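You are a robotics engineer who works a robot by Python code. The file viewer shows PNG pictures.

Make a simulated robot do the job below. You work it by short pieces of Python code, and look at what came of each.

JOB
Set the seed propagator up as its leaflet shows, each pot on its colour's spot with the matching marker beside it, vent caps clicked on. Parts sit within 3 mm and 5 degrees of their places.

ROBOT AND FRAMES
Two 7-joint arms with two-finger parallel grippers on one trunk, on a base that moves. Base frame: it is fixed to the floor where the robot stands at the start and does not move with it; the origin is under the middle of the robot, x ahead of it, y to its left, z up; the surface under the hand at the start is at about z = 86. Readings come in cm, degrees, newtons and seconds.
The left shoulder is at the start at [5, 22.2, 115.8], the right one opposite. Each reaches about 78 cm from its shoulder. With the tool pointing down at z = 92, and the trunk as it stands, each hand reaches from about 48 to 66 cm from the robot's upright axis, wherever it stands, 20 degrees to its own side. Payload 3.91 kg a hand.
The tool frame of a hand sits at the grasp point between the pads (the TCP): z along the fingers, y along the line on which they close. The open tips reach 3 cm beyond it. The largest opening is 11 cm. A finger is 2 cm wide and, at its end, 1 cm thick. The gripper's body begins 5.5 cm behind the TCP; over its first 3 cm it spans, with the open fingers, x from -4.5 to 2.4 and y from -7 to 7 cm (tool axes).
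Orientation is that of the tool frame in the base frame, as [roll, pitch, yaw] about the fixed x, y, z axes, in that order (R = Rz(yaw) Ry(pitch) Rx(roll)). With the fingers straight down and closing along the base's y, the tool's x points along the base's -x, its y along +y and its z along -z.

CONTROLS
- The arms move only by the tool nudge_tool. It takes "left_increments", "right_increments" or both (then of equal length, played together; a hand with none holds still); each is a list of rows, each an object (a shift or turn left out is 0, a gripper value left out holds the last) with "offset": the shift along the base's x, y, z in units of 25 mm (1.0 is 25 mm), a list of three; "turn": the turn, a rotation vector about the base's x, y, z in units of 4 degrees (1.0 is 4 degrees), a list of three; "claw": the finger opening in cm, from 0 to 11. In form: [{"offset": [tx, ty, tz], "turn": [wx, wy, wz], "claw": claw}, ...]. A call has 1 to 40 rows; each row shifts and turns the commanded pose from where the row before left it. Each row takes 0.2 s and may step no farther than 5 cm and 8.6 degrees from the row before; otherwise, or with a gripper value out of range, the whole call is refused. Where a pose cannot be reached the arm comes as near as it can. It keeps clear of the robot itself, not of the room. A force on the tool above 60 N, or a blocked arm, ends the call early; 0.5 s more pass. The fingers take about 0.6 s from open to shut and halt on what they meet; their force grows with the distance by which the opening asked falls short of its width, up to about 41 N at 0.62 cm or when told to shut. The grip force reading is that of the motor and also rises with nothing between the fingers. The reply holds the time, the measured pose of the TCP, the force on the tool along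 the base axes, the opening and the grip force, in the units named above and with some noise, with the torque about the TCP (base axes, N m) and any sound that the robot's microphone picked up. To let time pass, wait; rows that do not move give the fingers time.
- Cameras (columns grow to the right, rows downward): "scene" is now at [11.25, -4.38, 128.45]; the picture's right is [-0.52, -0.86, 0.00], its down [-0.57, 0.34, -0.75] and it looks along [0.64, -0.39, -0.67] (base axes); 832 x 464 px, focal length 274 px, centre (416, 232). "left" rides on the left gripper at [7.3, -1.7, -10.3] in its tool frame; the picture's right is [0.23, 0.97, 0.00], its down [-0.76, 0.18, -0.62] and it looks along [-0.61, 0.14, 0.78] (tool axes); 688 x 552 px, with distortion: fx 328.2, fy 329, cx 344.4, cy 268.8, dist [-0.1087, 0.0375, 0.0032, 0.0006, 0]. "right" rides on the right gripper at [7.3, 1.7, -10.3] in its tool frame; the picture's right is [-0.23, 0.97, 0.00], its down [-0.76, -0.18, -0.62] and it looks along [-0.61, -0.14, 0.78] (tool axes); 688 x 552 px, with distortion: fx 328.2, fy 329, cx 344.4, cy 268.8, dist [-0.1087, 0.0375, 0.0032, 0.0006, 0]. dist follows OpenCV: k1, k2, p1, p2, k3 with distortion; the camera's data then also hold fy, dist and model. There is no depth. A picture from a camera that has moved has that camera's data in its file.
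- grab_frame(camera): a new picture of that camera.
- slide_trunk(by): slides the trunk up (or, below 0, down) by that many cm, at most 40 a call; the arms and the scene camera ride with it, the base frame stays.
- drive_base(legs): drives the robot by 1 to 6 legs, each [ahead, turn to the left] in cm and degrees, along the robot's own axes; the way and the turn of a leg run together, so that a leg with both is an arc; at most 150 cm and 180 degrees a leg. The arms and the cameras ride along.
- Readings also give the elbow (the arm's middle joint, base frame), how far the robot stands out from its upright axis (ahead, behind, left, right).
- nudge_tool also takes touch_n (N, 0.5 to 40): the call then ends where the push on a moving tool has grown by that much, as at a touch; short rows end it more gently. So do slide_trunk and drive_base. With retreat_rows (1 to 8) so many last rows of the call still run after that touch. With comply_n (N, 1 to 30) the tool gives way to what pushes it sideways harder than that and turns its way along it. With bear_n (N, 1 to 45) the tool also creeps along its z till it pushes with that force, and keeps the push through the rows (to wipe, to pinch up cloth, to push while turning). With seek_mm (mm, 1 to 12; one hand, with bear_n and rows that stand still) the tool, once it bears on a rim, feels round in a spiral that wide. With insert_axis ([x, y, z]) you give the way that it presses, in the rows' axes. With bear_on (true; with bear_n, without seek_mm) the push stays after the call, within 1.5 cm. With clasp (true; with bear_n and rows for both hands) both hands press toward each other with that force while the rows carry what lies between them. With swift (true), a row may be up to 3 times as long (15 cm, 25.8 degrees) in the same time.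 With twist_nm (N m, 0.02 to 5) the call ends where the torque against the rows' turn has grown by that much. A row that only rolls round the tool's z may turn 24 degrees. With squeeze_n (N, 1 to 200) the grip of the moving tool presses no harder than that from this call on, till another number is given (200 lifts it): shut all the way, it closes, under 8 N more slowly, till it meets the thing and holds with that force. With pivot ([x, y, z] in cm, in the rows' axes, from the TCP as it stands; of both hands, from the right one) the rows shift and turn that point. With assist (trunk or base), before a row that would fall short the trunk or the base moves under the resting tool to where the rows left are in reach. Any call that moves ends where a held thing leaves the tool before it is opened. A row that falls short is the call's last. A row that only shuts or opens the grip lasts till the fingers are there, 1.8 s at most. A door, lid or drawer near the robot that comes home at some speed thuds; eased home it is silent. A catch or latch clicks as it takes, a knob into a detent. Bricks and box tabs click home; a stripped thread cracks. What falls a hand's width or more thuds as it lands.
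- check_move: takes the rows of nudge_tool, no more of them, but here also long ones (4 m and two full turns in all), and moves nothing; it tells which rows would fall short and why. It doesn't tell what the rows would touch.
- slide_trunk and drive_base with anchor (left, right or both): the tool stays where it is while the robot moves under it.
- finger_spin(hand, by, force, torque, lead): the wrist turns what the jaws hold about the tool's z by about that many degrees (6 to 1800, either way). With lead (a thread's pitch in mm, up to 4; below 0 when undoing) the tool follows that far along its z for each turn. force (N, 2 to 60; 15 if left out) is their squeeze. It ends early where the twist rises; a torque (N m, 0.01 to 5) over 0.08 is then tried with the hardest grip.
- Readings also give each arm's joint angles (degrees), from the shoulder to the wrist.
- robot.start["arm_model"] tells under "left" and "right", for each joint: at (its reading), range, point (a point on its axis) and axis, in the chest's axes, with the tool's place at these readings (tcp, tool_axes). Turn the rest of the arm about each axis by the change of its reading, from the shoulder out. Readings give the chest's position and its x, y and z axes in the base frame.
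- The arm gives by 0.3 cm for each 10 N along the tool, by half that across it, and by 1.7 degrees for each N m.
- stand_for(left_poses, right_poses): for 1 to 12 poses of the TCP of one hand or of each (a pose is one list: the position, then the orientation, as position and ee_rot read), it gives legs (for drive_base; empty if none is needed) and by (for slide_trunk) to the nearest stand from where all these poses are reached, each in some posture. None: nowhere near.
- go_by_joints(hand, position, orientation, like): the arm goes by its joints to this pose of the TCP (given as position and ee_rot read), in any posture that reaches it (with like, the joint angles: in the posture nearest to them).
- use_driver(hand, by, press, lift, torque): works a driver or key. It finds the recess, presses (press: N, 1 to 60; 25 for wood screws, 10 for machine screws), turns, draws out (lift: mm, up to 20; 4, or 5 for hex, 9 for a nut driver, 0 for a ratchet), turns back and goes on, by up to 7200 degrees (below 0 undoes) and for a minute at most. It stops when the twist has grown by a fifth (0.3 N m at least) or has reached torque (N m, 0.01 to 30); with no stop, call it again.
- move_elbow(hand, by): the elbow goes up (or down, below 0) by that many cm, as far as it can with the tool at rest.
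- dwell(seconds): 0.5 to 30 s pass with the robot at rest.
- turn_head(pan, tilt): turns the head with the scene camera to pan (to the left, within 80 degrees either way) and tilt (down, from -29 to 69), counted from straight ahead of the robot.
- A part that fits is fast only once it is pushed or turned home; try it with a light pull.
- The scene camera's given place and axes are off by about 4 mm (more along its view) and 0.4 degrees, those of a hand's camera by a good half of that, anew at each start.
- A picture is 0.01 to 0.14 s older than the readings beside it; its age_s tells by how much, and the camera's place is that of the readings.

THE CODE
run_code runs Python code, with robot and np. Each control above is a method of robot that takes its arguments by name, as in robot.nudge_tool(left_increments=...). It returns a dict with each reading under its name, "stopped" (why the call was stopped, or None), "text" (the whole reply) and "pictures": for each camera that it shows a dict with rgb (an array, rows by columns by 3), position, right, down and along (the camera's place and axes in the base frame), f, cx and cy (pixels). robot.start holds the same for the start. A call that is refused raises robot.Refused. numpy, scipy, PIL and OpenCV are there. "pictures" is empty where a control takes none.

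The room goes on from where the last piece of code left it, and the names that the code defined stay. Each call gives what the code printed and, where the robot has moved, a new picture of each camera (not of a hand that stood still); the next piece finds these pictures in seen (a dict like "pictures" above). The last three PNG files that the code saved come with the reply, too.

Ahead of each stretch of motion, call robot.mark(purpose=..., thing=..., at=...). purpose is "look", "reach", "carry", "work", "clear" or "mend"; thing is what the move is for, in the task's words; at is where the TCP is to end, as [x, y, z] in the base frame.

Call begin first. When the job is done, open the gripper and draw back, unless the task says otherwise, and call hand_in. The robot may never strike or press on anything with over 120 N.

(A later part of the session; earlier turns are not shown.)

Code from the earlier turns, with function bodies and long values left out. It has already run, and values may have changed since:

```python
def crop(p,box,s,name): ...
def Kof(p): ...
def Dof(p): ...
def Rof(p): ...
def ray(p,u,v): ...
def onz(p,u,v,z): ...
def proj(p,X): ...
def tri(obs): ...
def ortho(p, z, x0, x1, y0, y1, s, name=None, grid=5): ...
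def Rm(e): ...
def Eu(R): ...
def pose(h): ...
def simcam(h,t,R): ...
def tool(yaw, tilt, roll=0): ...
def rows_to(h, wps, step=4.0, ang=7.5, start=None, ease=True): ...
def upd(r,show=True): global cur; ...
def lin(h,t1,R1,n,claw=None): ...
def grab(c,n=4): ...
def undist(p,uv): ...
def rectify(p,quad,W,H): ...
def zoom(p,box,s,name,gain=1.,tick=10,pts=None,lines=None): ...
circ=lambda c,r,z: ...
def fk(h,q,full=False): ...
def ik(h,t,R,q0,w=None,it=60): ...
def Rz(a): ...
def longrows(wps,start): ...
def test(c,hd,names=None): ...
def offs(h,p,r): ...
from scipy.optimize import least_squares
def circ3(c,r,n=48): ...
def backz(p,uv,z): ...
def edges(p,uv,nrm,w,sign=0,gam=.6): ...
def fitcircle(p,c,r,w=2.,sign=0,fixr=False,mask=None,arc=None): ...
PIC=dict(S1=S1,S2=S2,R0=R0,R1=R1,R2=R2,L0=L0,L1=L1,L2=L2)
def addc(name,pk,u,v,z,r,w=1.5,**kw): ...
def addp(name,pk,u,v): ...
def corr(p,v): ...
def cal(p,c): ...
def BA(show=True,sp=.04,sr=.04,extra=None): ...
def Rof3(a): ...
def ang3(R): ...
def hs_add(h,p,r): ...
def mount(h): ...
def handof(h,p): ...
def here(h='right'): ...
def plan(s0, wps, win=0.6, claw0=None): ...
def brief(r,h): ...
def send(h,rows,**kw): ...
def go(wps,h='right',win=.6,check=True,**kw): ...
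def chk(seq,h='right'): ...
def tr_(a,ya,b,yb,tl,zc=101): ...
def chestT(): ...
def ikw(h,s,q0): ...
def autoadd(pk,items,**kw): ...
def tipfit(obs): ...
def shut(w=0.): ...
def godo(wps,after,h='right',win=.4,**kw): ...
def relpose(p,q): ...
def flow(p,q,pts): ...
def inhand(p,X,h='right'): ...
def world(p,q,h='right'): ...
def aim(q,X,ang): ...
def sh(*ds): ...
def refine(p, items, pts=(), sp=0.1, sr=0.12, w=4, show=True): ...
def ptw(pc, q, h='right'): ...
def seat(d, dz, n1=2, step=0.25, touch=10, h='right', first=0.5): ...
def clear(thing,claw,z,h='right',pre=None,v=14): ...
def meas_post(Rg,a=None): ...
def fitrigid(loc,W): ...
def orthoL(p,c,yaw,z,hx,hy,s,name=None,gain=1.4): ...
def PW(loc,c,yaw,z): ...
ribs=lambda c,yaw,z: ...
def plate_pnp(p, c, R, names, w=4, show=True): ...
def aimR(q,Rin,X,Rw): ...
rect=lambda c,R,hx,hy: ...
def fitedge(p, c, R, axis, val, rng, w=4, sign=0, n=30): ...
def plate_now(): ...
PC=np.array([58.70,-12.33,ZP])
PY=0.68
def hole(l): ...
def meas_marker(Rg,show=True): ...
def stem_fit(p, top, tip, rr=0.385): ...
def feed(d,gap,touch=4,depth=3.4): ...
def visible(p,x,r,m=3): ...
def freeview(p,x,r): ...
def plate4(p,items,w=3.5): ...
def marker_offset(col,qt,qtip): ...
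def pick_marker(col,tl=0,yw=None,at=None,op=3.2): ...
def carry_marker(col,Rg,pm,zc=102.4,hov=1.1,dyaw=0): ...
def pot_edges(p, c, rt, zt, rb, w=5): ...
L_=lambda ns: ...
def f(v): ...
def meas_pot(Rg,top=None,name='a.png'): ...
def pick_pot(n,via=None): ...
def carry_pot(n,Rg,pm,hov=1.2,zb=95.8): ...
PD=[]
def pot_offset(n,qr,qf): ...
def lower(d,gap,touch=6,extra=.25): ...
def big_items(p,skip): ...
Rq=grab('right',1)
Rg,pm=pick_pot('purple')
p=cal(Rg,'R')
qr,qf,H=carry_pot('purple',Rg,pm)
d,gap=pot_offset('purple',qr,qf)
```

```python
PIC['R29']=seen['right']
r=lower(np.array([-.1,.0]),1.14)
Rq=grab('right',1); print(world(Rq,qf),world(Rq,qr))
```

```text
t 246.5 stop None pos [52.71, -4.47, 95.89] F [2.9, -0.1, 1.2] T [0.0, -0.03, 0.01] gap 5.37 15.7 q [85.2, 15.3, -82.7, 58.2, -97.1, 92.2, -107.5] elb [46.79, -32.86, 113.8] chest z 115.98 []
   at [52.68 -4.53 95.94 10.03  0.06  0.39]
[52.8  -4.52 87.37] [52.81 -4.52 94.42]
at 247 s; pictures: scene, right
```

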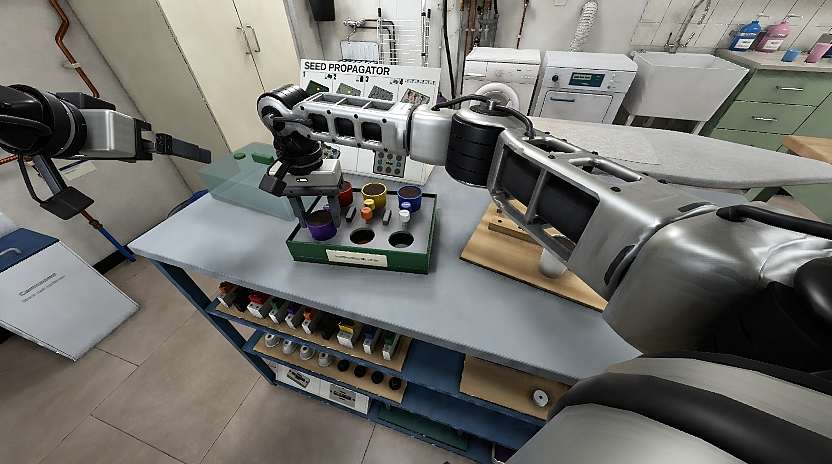

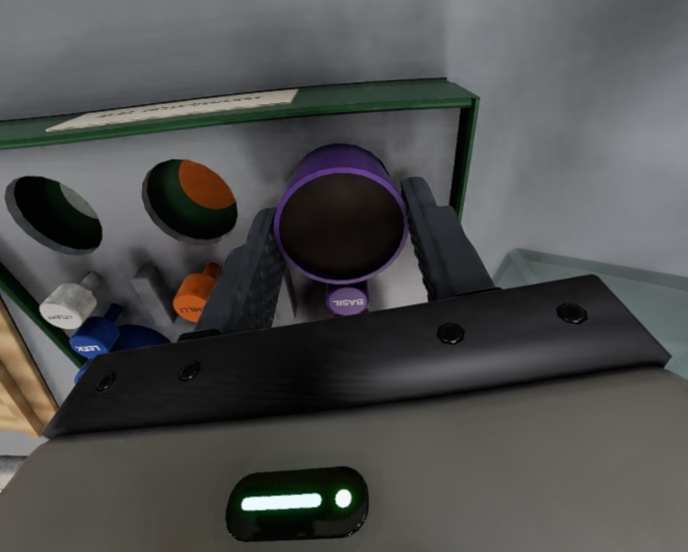

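```python
PIC['R30']=Rq
PD.append('purple')
r=clear('purple pot',7.0,100.5,pre=np.array([.14,0.02,-.05]))
PIC['R31']=grab('right',3)
Rg,pm=pick_pot('orange'); print(pm,here())
p=cal(Rg,'R'); zoom(p,(230,100,460,340),4,'a.png',1.5,20,lines=[circ3(pm,2.75),circ3([pm[0],pm[1],86.6],2.1)])
```

```text
t 248.3 stop None pos [52.79, -4.48, 100.3] F [0.1, -0.2, 0.1] T [0.06, -0.01, 0.02] gap 6.97 0.0 q [89.5, 15.1, -81.2, 57.6, -95.0, 96.6, -107.7] elb [46.89, -33.01, 116.27] chest z 115.98 []
   at [ 52.77  -4.49 100.2   10.05   0.08   0.51]
t 253.2 stop None pos [69.3, -75.65, 95.45] F [0.4, -0.4, -0.3] T [0.0, -0.05, -0.01] gap 6.97 0.0 q [73.9, 96.5, -81.2, 52.8, -87.1, 80.2, -151.5] elb [38.86, -70.55, 116.33] chest z 115.56 []
   at [ 69.29 -75.45  95.24 -31.8    5.95  -0.11]
t 254.5 stop None pos [69.31, -75.63, 95.45] F [0.5, 0.4, -0.8] T [0.02, -0.01, 0.0] gap 5.38 15.2 q [73.9, 96.4, -81.2, 52.8, -87.1, 80.2, -151.5] elb [38.86, -70.55, 116.33] chest z 115.56 []
   at [ 69.3  -75.44  95.25 -31.78   5.95  -0.09]
rim (array([ 69.39, -75.52,  93.65]), 2.5, 0.09113397414803298, 18) foot (array([ 69.38, -75.44,  86.62]), 2.1, 0.19198727469358987, 17)
[ 69.39 -75.52  93.65] [ 69.3  -75.44  95.25 -31.78   5.95  -0.09]
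at 255 s; pictures: scene, right, a.png
```

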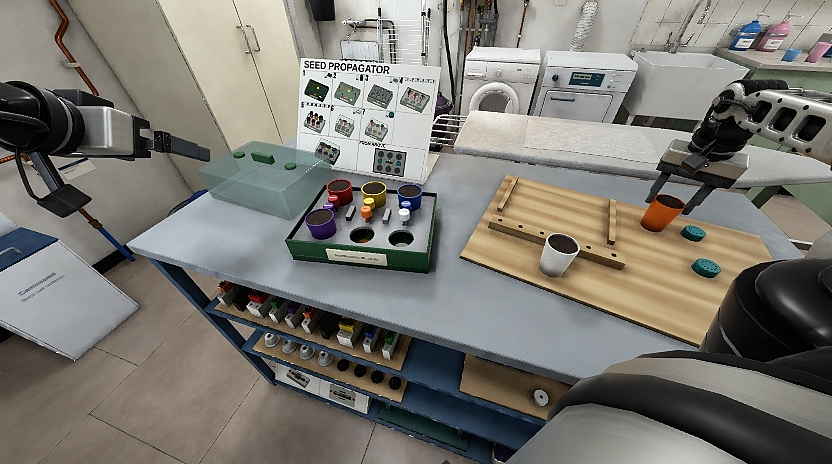

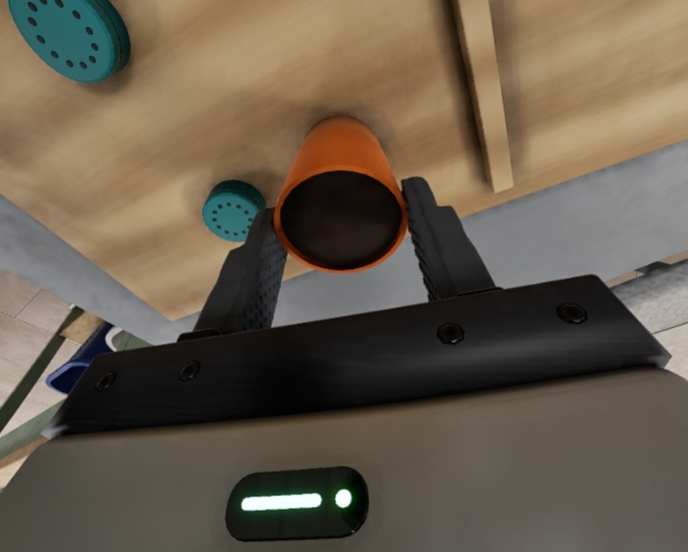

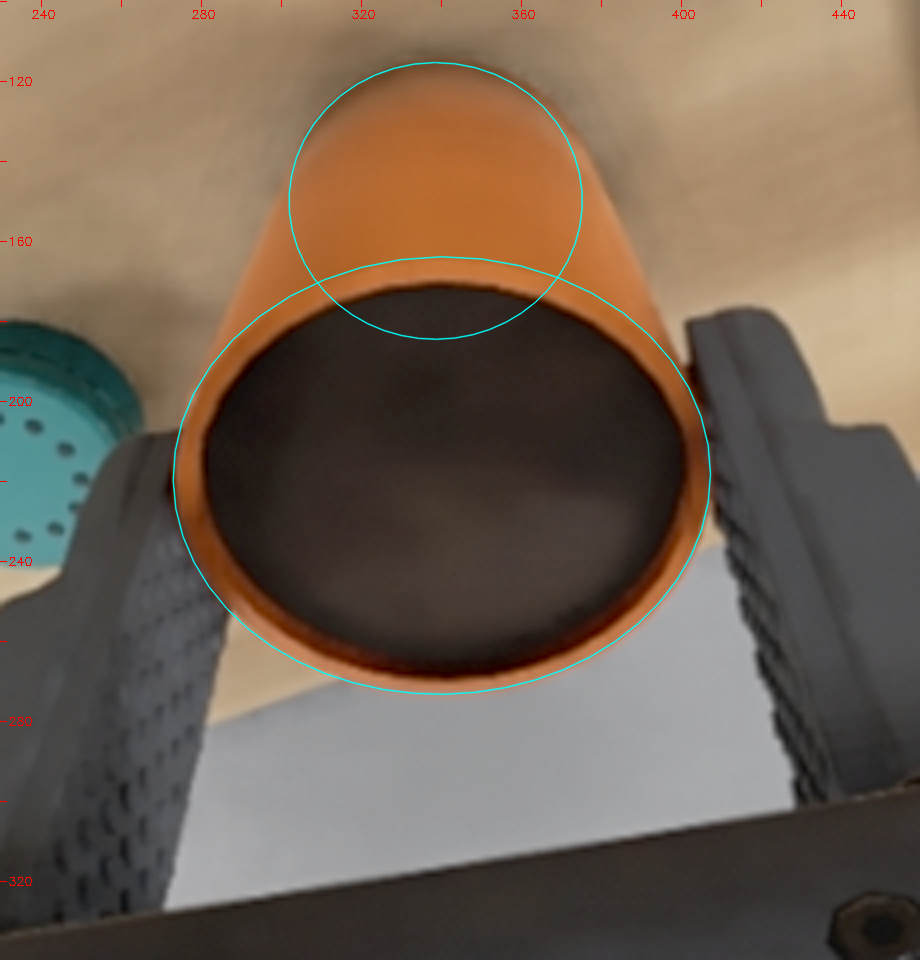

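```python
PIC['R32']=grab('right',3); PIC['S_b']=seen['scene']
qr,qf,H=carry_pot('orange',Rg,pm)
d,gap=pot_offset('orange',qr,qf); print(d,gap)
```

```text
t 259.8 stop None pos [52.68, -12.55, 100.41] F [0.9, -0.6, 0.2] T [-0.04, 0.0, 0.01] gap 5.4 15.1 q [86.5, 32.0, -79.0, 85.0, -99.8, 99.5, -88.3] elb [50.17, -40.61, 114.91] chest z 116.25 []
   at [ 52.77 -12.65 100.38  -0.18   6.    -0.43]
plate shift [-0.04 -0.16 -0.    0.05] res 0.03 1
hole [ 53.06 -12.56  90.57] top [ 52.89 -12.68  98.78] [ 52.89 -12.68  98.78] foot [ 52.9  -12.72  91.73] (array([ 52.83, -12.68,  91.78]), 2.1, 0.16868577913269733, 17)
[0.17 0.17] 1.1631321773042345
at 260 s; pictures: scene, right, a.png
```

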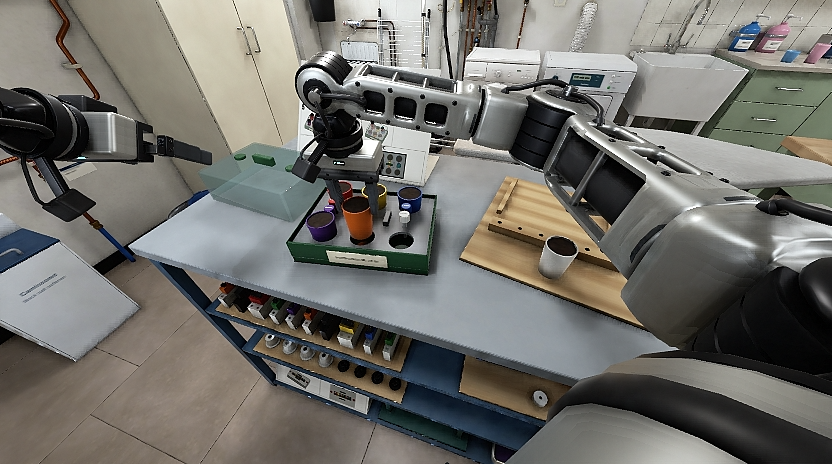

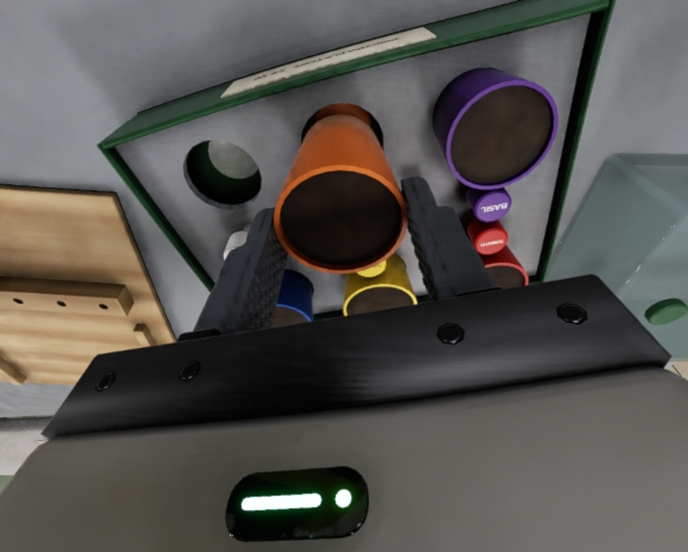

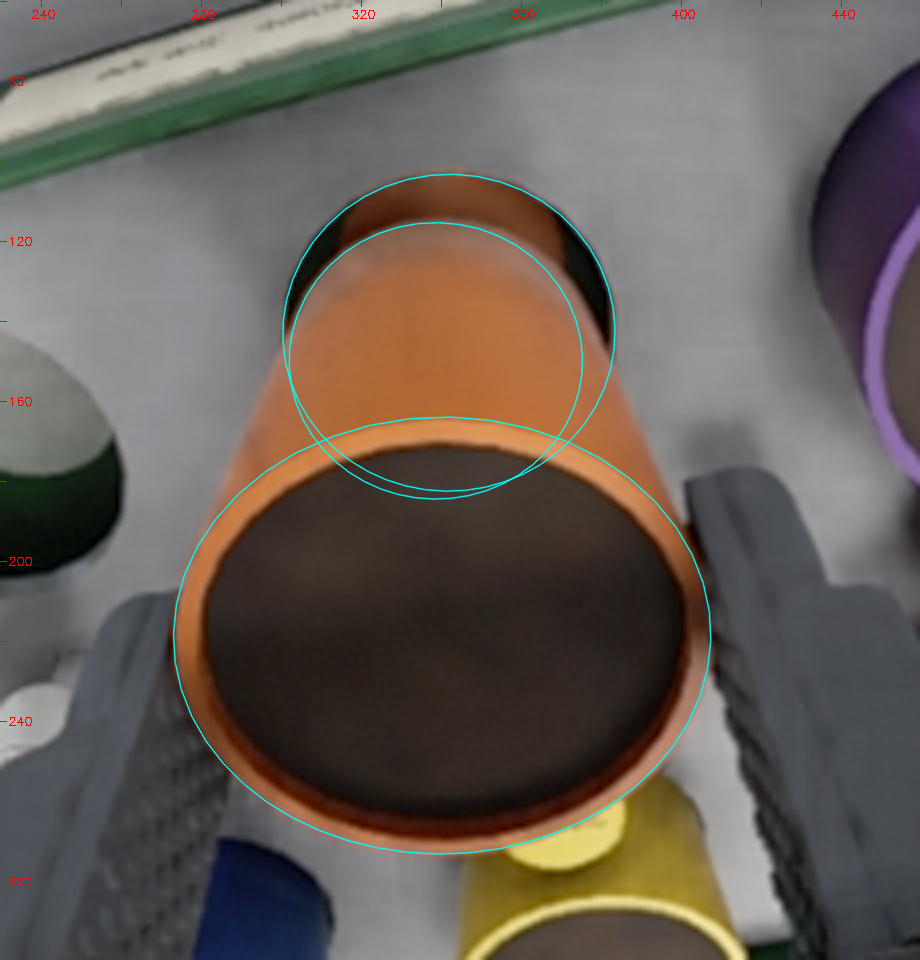

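```python
PIC['R33']=seen['right']
r=lower(np.array([.18,.08]),1.16)
Rq=grab('right',1); print(world(Rq,qf),world(Rq,qr))
```

```text
t 262.4 stop None pos [52.81, -12.38, 96.13] F [-0.4, -0.1, 2.2] T [-0.07, -0.06, -0.01] gap 5.4 14.3 q [82.4, 31.8, -81.1, 84.3, -102.9, 94.8, -88.6] elb [49.86, -41.12, 112.86] chest z 116.26 []
   at [ 53.03 -12.44  96.17  -0.16   6.03  -0.41]
[ 53.16 -12.51  87.52] [ 53.15 -12.47  94.57]
at 262 s; pictures: scene, right
```

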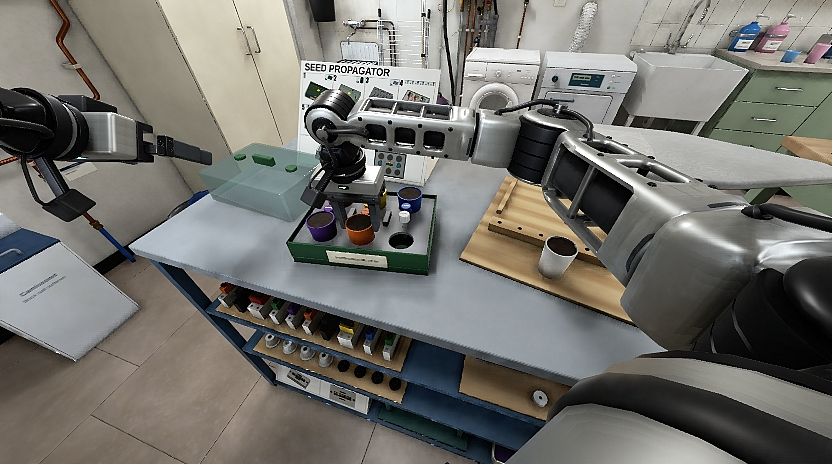

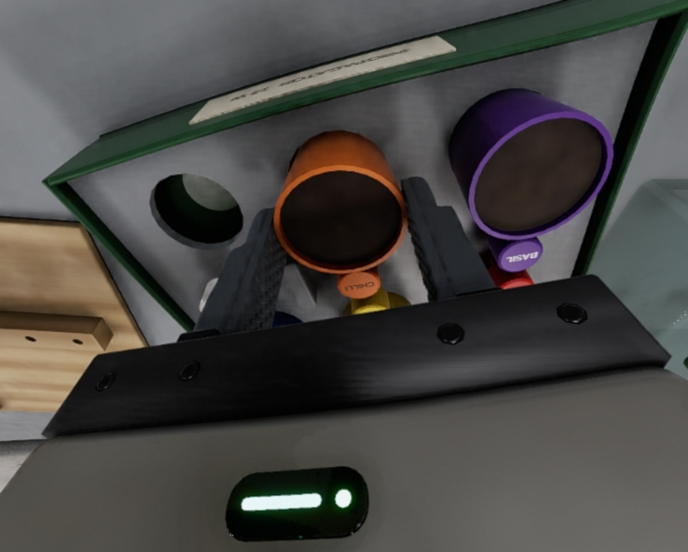

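```python
PIC['R34']=Rq
PD.append('orange')
r=clear('orange pot',7.0,100.5)
PIC['R35']=grab('right',3)
Rg,pm=pick_pot('white'); print(pm,here())
p=cal(Rg,'R'); zoom(p,(230,100,460,340),4,'a.png',1.2,20,lines=[circ3(pm,2.75),circ3([pm[0],pm[1],86.6],2.1)])
```

```text
t 264.0 stop None pos [52.93, -12.33, 100.1] F [0.4, -1.1, -0.6] T [0.0, 0.02, 0.0] gap 6.96 0.1 q [86.2, 31.7, -79.3, 84.3, -100.2, 99.0, -88.7] elb [49.7, -40.8, 114.72] chest z 116.25 []
   at [ 52.97 -12.44 100.16  -0.11   6.16  -0.48]
t 267.5 stop None pos [52.6, -50.04, 95.22] F [0.6, 0.0, 0.0] T [0.01, -0.01, -0.01] gap 6.96 0.0 q [75.0, 105.0, -82.0, 121.3, -89.8, 82.5, -108.2] elb [35.34, -73.18, 117.84] chest z 116.21 []
   at [ 52.69 -50.12  95.2  -15.22  -0.28   0.17]
t 268.7 stop None pos [52.61, -50.04, 95.26] F [1.0, 0.4, -0.6] T [-0.02, -0.02, -0.03] gap 5.37 15.9 q [75.0, 105.0, -81.9, 121.3, -89.7, 82.6, -108.1] elb [35.34, -73.18, 117.84] chest z 116.21 []
   at [ 52.7  -50.11  95.25 -15.24  -0.28   0.16]
rim (array([ 52.78, -50.17,  93.65]), 2.5, 0.08265016281195867, 18) foot (array([ 52.79, -50.04,  86.62]), 2.1, 0.2388655590836487, 13)
[ 52.78 -50.17  93.65] [ 52.7  -50.11  95.25 -15.24  -0.28   0.16]
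at 269 s; pictures: scene, right, a.png
```

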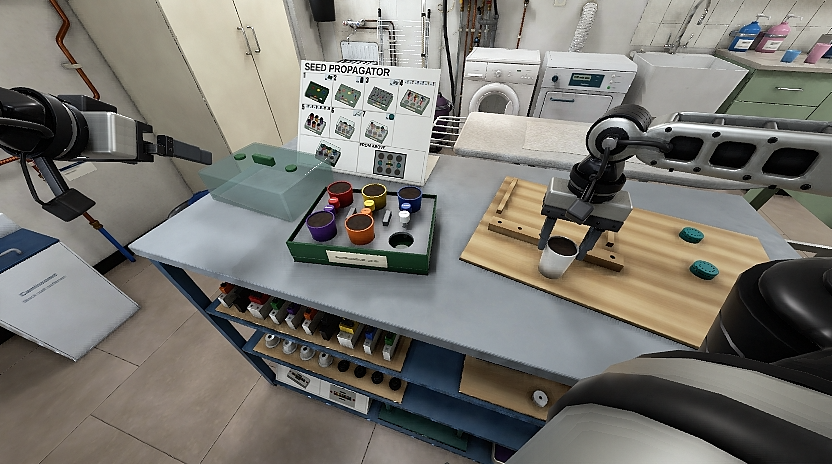

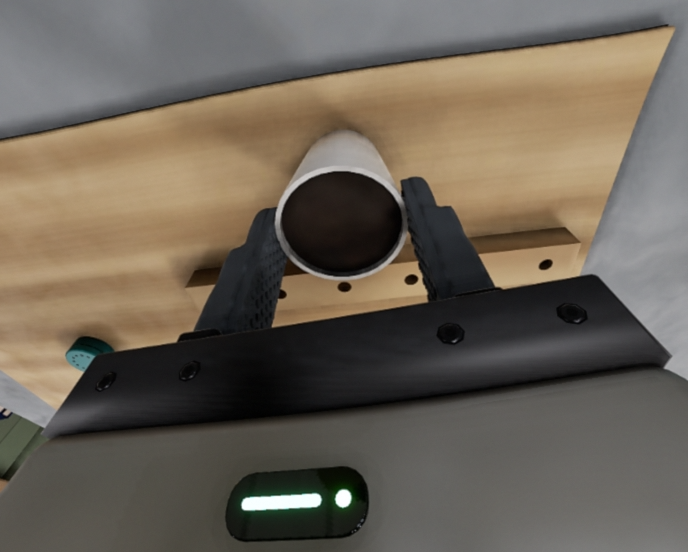

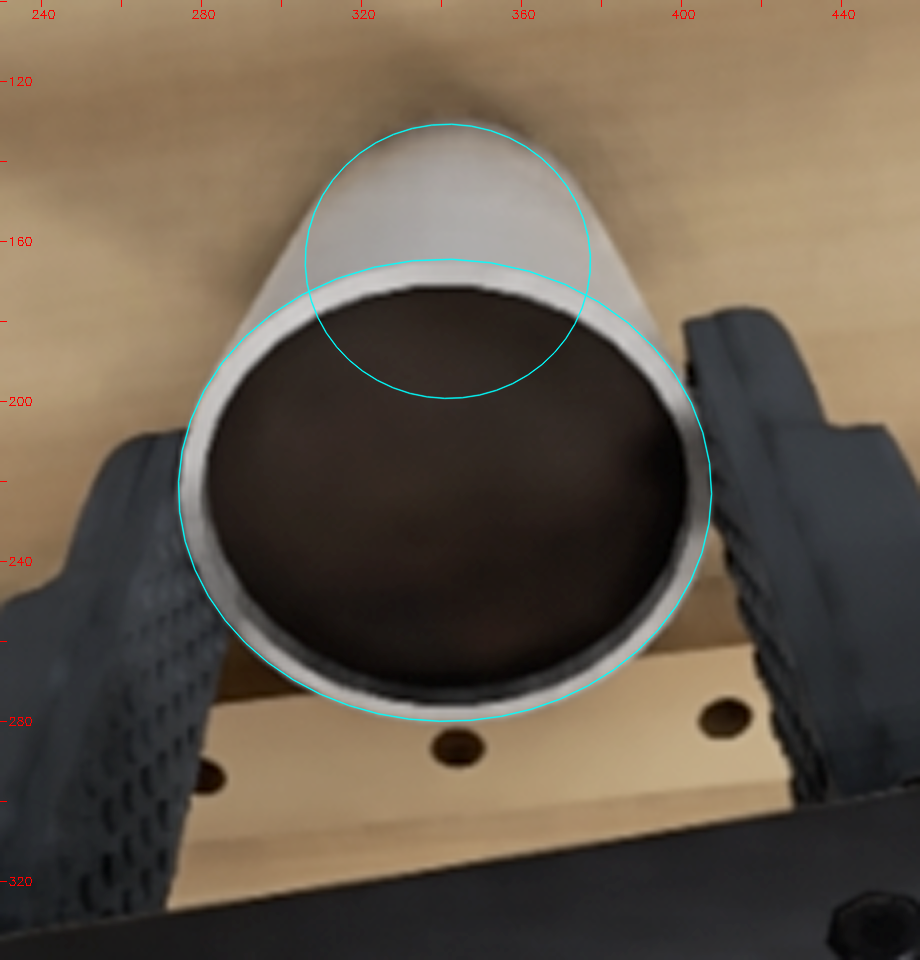

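```python
qr,qf,H=carry_pot('white',Rg,pm)
d,gap=pot_offset('white',qr,qf); print(d,gap)
```

```text
t 272.5 stop None pos [53.11, -20.32, 100.4] F [-0.9, -1.1, -0.8] T [0.0, 0.02, -0.01] gap 5.36 15.4 q [81.3, 46.5, -72.7, 96.2, -94.6, 101.2, -91.7] elb [50.38, -48.56, 113.75] chest z 116.48 []
   at [ 53.16 -20.25 100.32   0.26  -0.26   0.28]
plate shift [-0.02 -0.01 -0.01 -0.01] res 0.01 1
hole [ 53.17 -20.41  90.56] top [ 53.26 -20.28  98.72] [ 53.26 -20.27  98.72] foot [ 53.26 -20.26  91.67] (array([ 53.17, -20.18,  91.72]), 2.1, 0.2704656329837577, 12)
[-0.09 -0.14] 1.1055733129989989
at 272 s; pictures: scene, right, a.png
```

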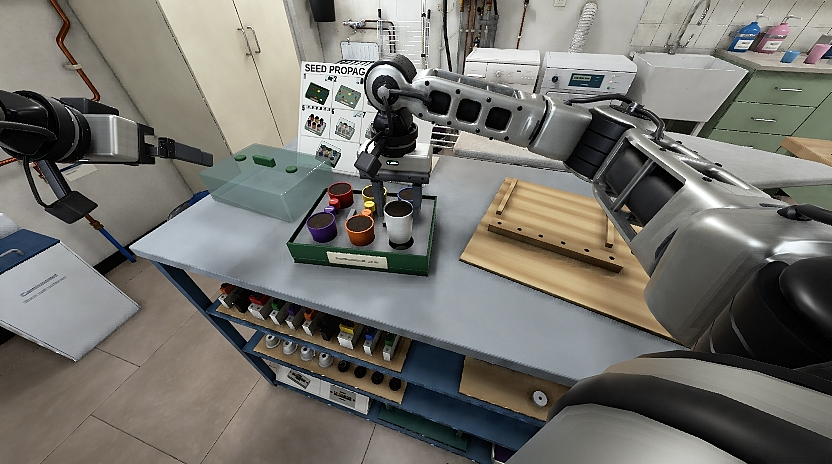

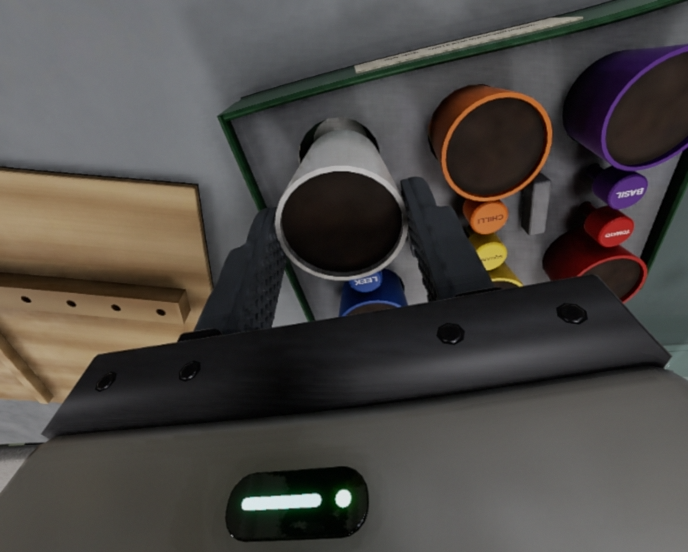

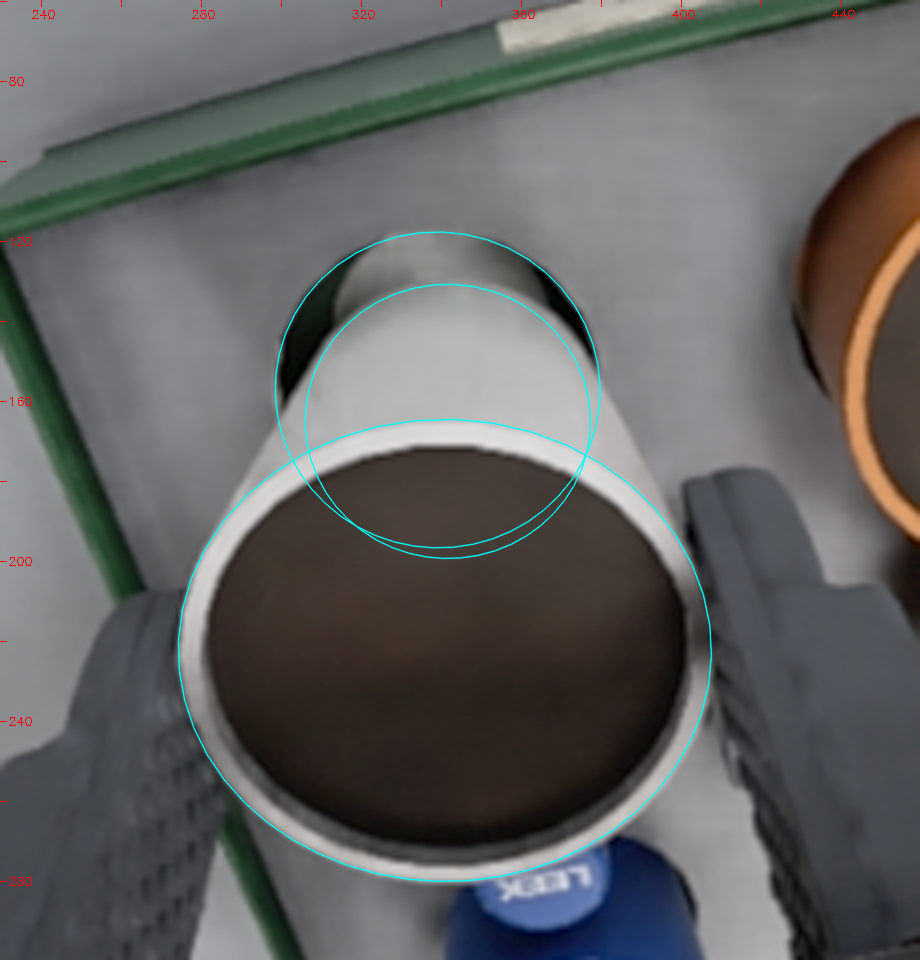

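```python
PIC['R36']=seen['right']
r=lower(np.array([-.03,-.2]),1.11)
Rq=grab('right',1); print(world(Rq,qf),world(Rq,qr))
```

```text
t 275.0 stop None pos [53.17, -20.59, 96.03] F [-0.2, -0.6, 0.9] T [0.01, -0.09, -0.01] gap 5.36 15.4 q [76.6, 47.5, -74.5, 97.1, -98.0, 96.3, -92.2] elb [50.39, -49.0, 112.21] chest z 116.48 []
   at [ 53.25 -20.74  96.21   0.23  -0.29   0.22]
[ 53.34 -20.77  87.57] [ 53.34 -20.77  94.62]
at 275 s; pictures: scene, right
```

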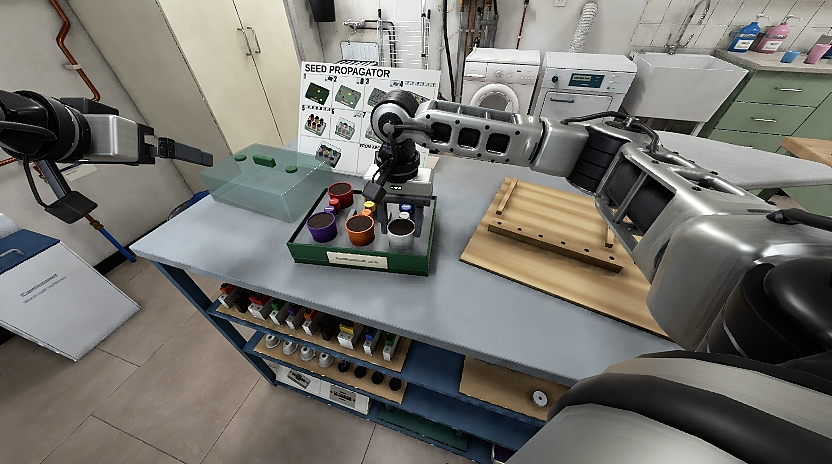

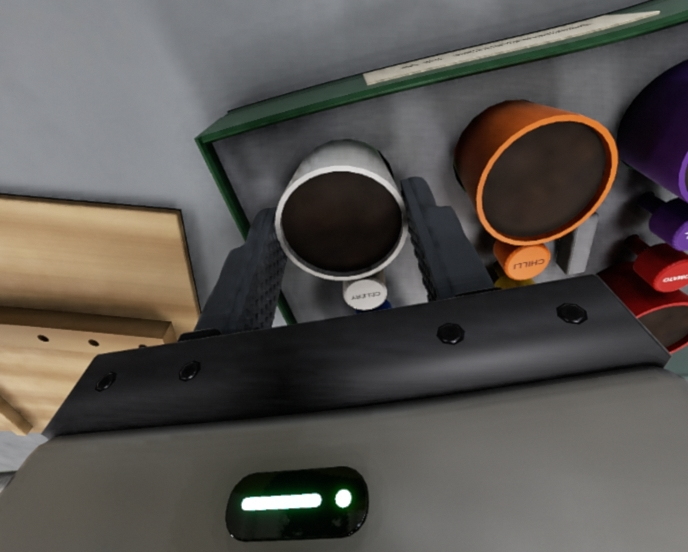

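```python
Rq=grab('right',3); p=cal(Rq,'R'); ft=world(Rq,qf); top=world(Rq,qr)
Rp=Rz(PY)
pl=np.array([PC+Rp@[a*9.5,b*13.5,0] for a,b in((-1,-1),(1,-1),(1,1),(-1,1),(-1,-1))]); 
def dense(P,n=30): return np.vstack([np.linspace(P[i],P[i+1],n) for i in range(len(P)-1)])
print(PC,ft,top)
zoom(p,(180,90,560,300),3,'a.png',1.6,20,lines=[circ3(hole((-5.6,-8)),2.5),circ3(hole((-5.6,0)),2.5),circ3([ft[0],ft[1],90.57],2.39),dense(pl)])
zoom(p,(180,90,560,300),3,'b.png',1.8,20)
```

```text
[ 58.7  -12.33  90.57] [ 53.34 -20.77  87.57] [ 53.34 -20.77  94.62]
at 275 s; pictures: a.png, b.png
```

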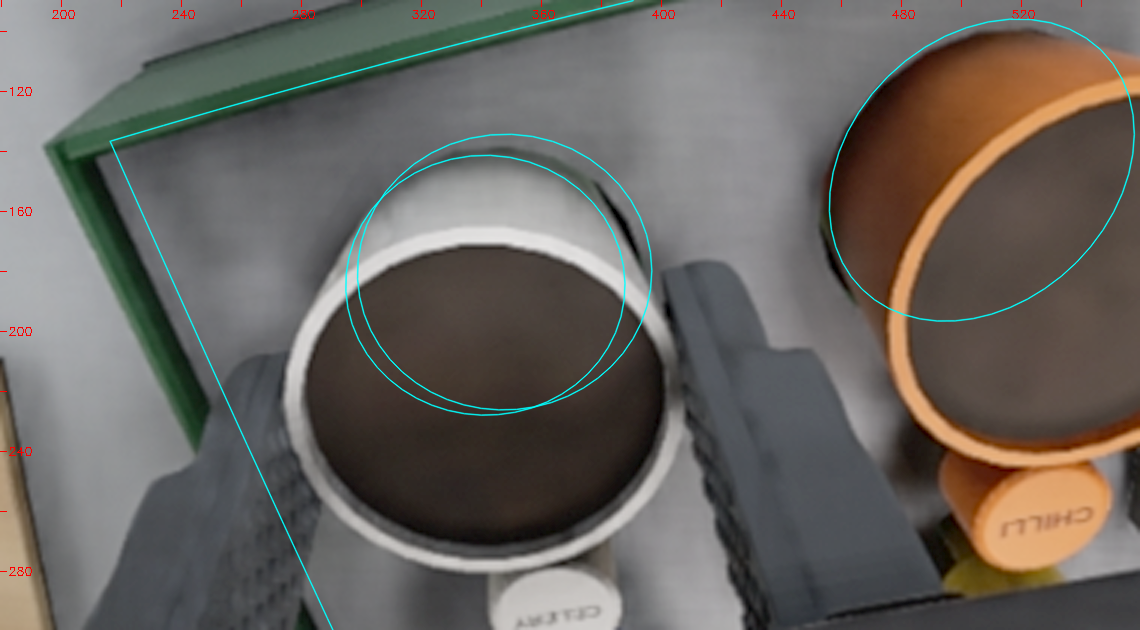

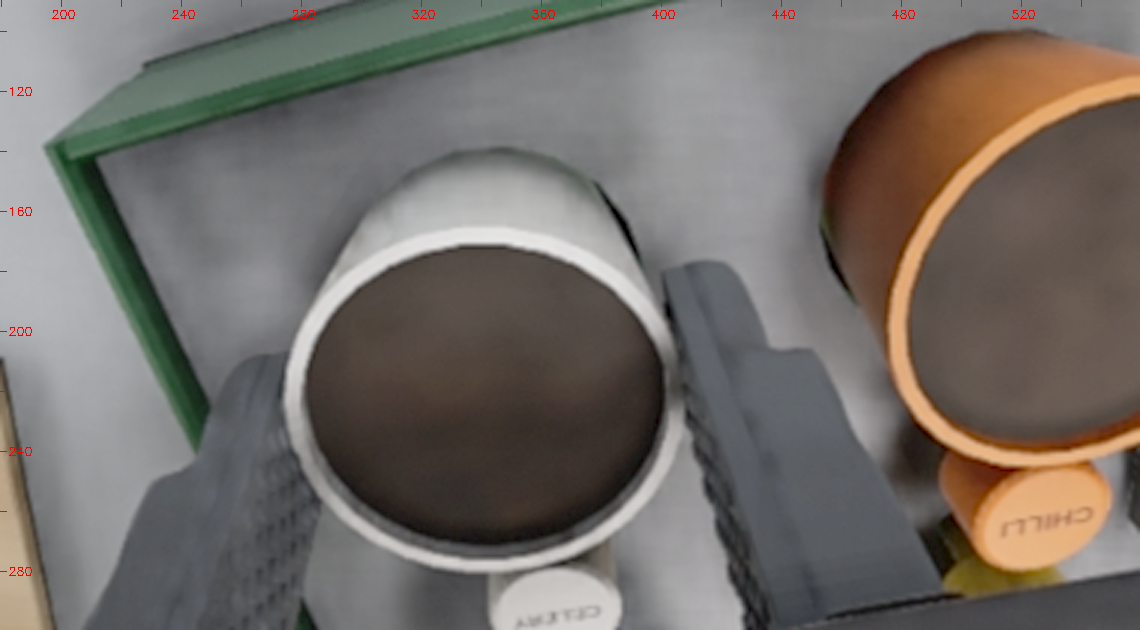

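```python
PD.append('white')
r=clear('white pot',7.0,101.5,pre=np.array([-.02,.09,-.08]))
PIC['R37']=grab('right',3); PIC['S_c']=grab('scene',5); PIC['L3']=grab('left',5)
for k in PIC: print(k,np.round(PIC[k]['position'],1),np.round(PIC[k]['along'],2))
from PIL import Image
zoom(cal(PIC['S_c'],'S'),(180,120,350,240),6,'a.png',1.2,10)
zoom(cal(PIC['L3'],'L'),(0,0,688,552),1.5,'b.png',1.2,50)
```

```text
t 276.8 stop None pos [53.05, -20.57, 101.15] F [-0.4, 0.1, 0.0] T [-0.04, -0.01, -0.03] gap 6.95 0.0 q [83.6, 47.0, -73.9, 96.6, -92.8, 101.6, -91.3] elb [50.67, -48.88, 114.52] chest z 116.31 []
   at [ 53.1  -20.58 101.39   0.22  -0.25   0.31]
S1 [ 11.2  -4.4 128.3] [ 0.64 -0.39 -0.67]
S2 [ 14.1 -29.4 128.2] [ 0.74  0.12 -0.67]
R0 [ 23.1 -33.6 121.2] [ 0.61 -0.14 -0.78]
R1 [ 34.  -51.5 120.2] [ 0.59 -0.54 -0.6 ]
R2 [ 43.6 -61.1 120.3] [ 0.44 -0.44 -0.78]
L0 [ 32.6  -8.6 120.7] [ 0.61  0.14 -0.78]
L1 [ 52.3  14.3 111.1] [ 0.91 -0.42 -0.02]
L2 [ 33.4  11.3 111.1] [ 0.96  0.27 -0.02]
R3 [ 47.3 -60.5 105.7] [ 0.44 -0.45 -0.78]
R4 [ 47.1 -60.7 100.9] [ 0.44 -0.43 -0.79]
R5 [ 58.1 -16.1 104.3] [ 0.06 -0.62 -0.78]
R6 [ 58.1 -15.9 102.8] [ 0.06 -0.62 -0.78]
R11 [ 58.2 -16.3 109.9] [ 0.05 -0.62 -0.78]
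R7 [ 58.1 -16.1 102.3] [ 0.06 -0.62 -0.78]
R12 [ 40.1 -74.6 102. ] [ 0.2  -0.44 -0.88]
R13 [ 46.4  -6.3 104.4] [ 0.46 -0.16 -0.87]
R14 [ 46.5  -6.5 108.8] [ 0.46 -0.16 -0.87]
R15 [ 61.8   1.4 105.8] [-0.3  -0.23 -0.93]
R16 [ 61.6   0.8 109.1] [-0.3  -0.23 -0.93]
R17 [ 56.5 -81.  108.7] [ 0.06 -0.62 -0.78]
R18 [ 58.  -14.6 103.9] [ 0.61 -0.14 -0.78]
R19 [ 58.1 -14.7 109.2] [ 0.61 -0.14 -0.78]
R20 [ 67.4 -51.6 101.9] [ 0.52 -0.34 -0.78]
R21 [ 51.4 -10.4 106.5] [ 0.61 -0.13 -0.78]
R22 [ 51.2 -10.5 111. ] [ 0.61 -0.14 -0.78]
R24 [ 52.9 -18.6 109.8] [ 0.61 -0.14 -0.78]
R25 [ 50.6  -2.9 108.7] [ 0.75 -0.13 -0.64]
R26 [ 54.   -9.1 107.3] [ 0.78  0.32 -0.53]
R23 [ 57.8 -36.9 108.3] [ 0.53 -0.34 -0.78]
R27 [ 54.   -8.6 102.9] [ 0.79  0.32 -0.53]
R28 [ 53.8  -8.8 107.4] [ 0.79  0.32 -0.53]
S_a [ 14.1 -29.4 128.6] [ 0.74  0.12 -0.67]
R29 [ 45.6  -4.  110.5] [ 0.62 -0.03 -0.78]
R30 [ 45.3  -4.2 106.2] [ 0.62 -0.03 -0.78]
R31 [ 45.4  -4.1 110.4] [ 0.62 -0.03 -0.78]
R32 [ 63.2 -69.6 104.7] [ 0.51 -0.48 -0.71]
S_b [ 14.1 -29.4 128.3] [ 0.74  0.12 -0.67]
R33 [ 44.5 -10.8 109.8] [ 0.68 -0.15 -0.71]
R34 [ 44.8 -10.6 105.6] [ 0.69 -0.15 -0.71]
R35 [ 44.7 -10.6 109.6] [ 0.69 -0.15 -0.71]
R36 [ 46.  -18.6 110.6] [ 0.6  -0.13 -0.79]
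R37 [ 45.9 -18.9 111.7] [ 0.6  -0.13 -0.79]
S_c [ 14.1 -29.4 129. ] [ 0.74  0.12 -0.67]
L3 [ 33.6  11.2 111.2] [ 0.96  0.26 -0.02]
at 277 s; pictures: scene, right, a.png, b.png
```

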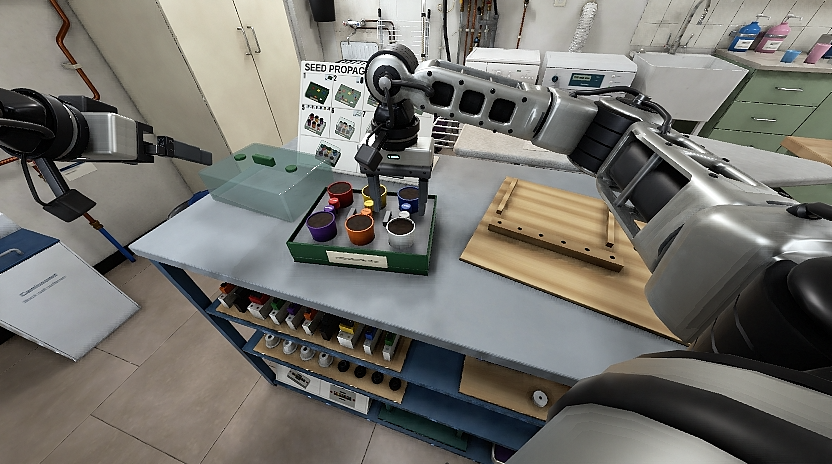

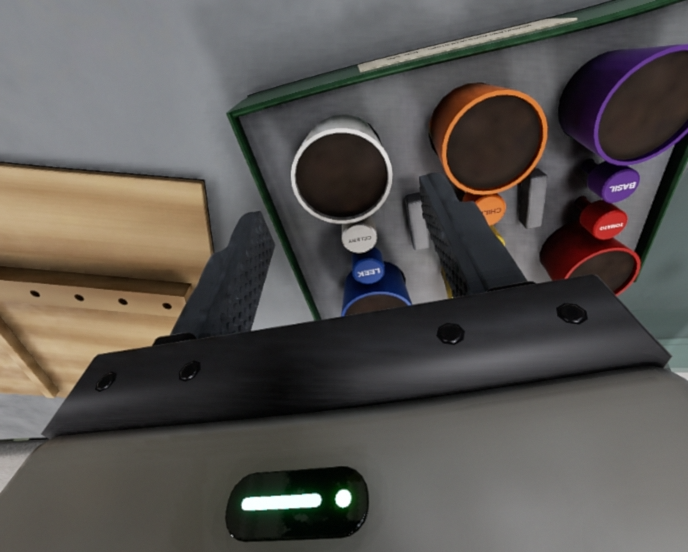

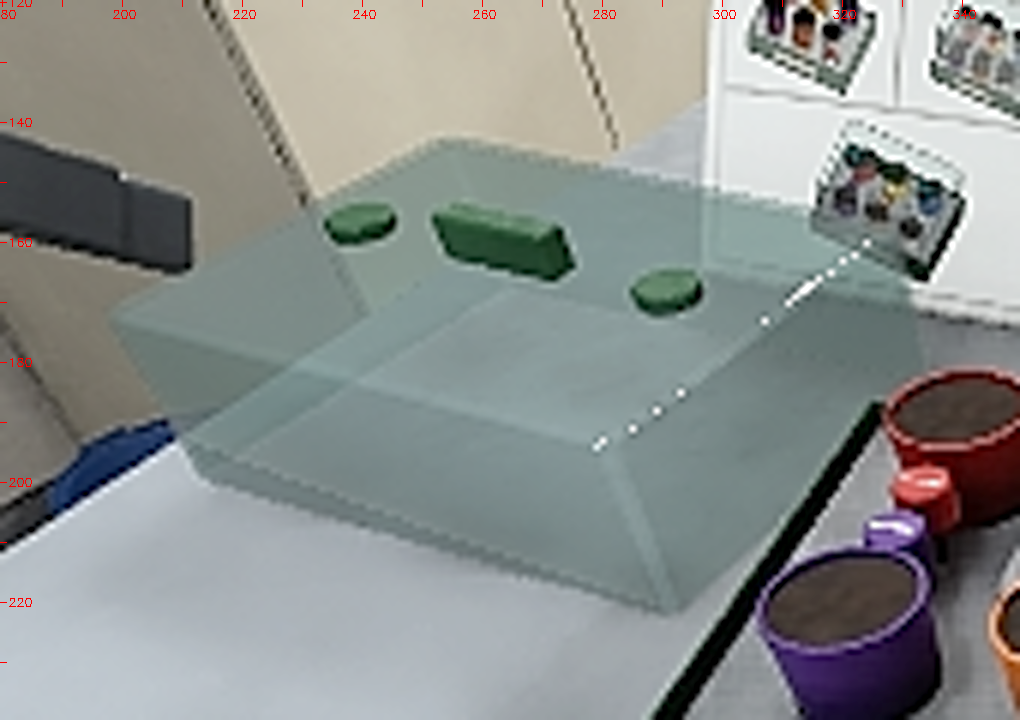

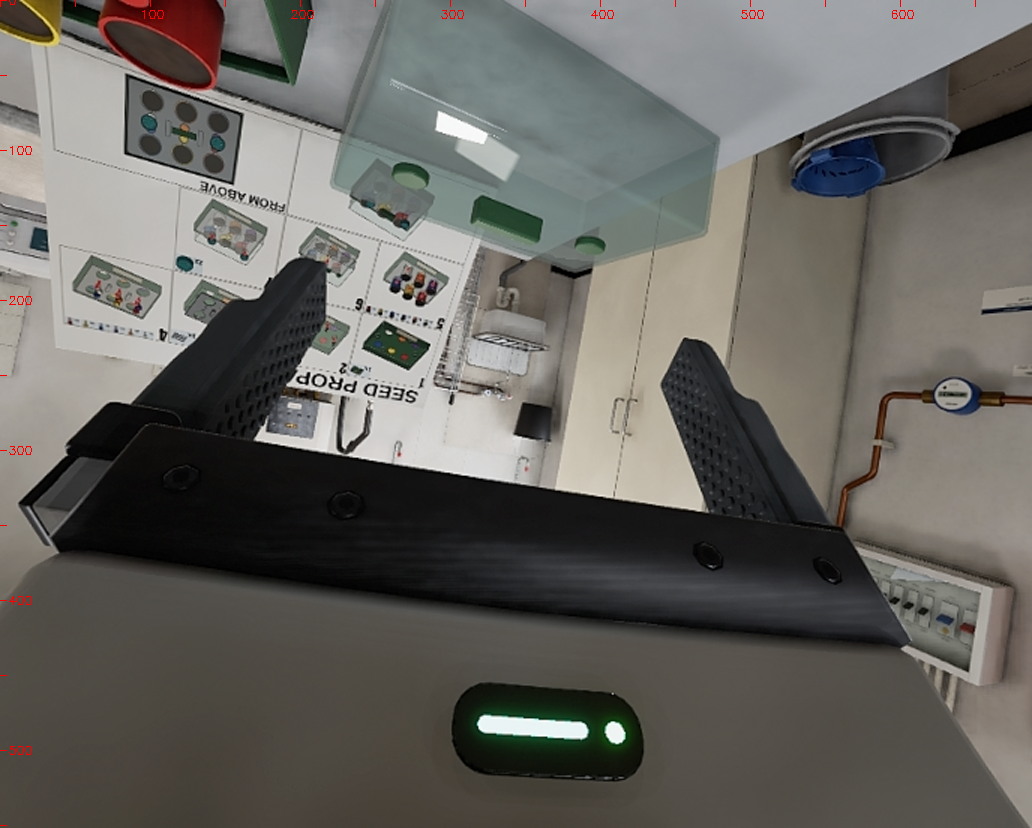

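```python
def lidbox(v,z0=86):
    c=np.array([v[0],v[1],z0]); R=Rz(v[2]); a,b,h=v[3]/2,v[4]/2,v[5]
    return np.array([c+R@[sx*a,sy*b,z] for z in(0,h) for sx,sy in((-1,-1),(1,-1),(1,1),(-1,1))])
def boxlines(B): return [dense(B[[0,1,2,3,0]]),dense(B[[4,5,6,7,4]])]+[dense(B[[i,i+4]]) for i in range(4)]
pS=cal(PIC['S_c'],'S'); pL=cal(PIC['L3'],'L')
ob=[(pS,7,(197.9,172.6)),(pS,6,(253.2,142.3)),(pS,4,(279.3,194)),(pS,3,(212.9,199.2)),(pS,0,(292.4,222.3)),(pL,3,(479,90.5)),(pL,7,(474,155)),(pL,6,(382,181.5)),(pL,5,(220,123))]
s=least_squares(lambda v:np.concatenate([proj(p,lidbox(v)[i:i+1])[0]-u for p,i,u in ob]),[72.4,19,-13,19,27,8.5]); LV=s.x; print(LV,np.round(s.fun,1))
B=lidbox(LV)
zoom(pS,(180,120,350,240),6,'a.png',1.2,10,lines=boxlines(B))
zoom(pL,(200,0,500,200),3.5,'b.png',1.2,20,lines=boxlines(B))
zoom(cal(PIC['R28'],'R'),(360,40,688,360),3,'c.png',1.4,20,lines=boxlines(B))
```

```text
[ 71.98  18.72 -13.1   18.48  26.33   8.26] [-1.8 -0.   0.5  0.4  0.9  0.5 -0.1  0.6 -0.7  0.5  1.4  0.8 -2.5  0.   0.4 -1.1 -0.   0.7]
at 277 s; pictures: a.png, b.png, c.png
```

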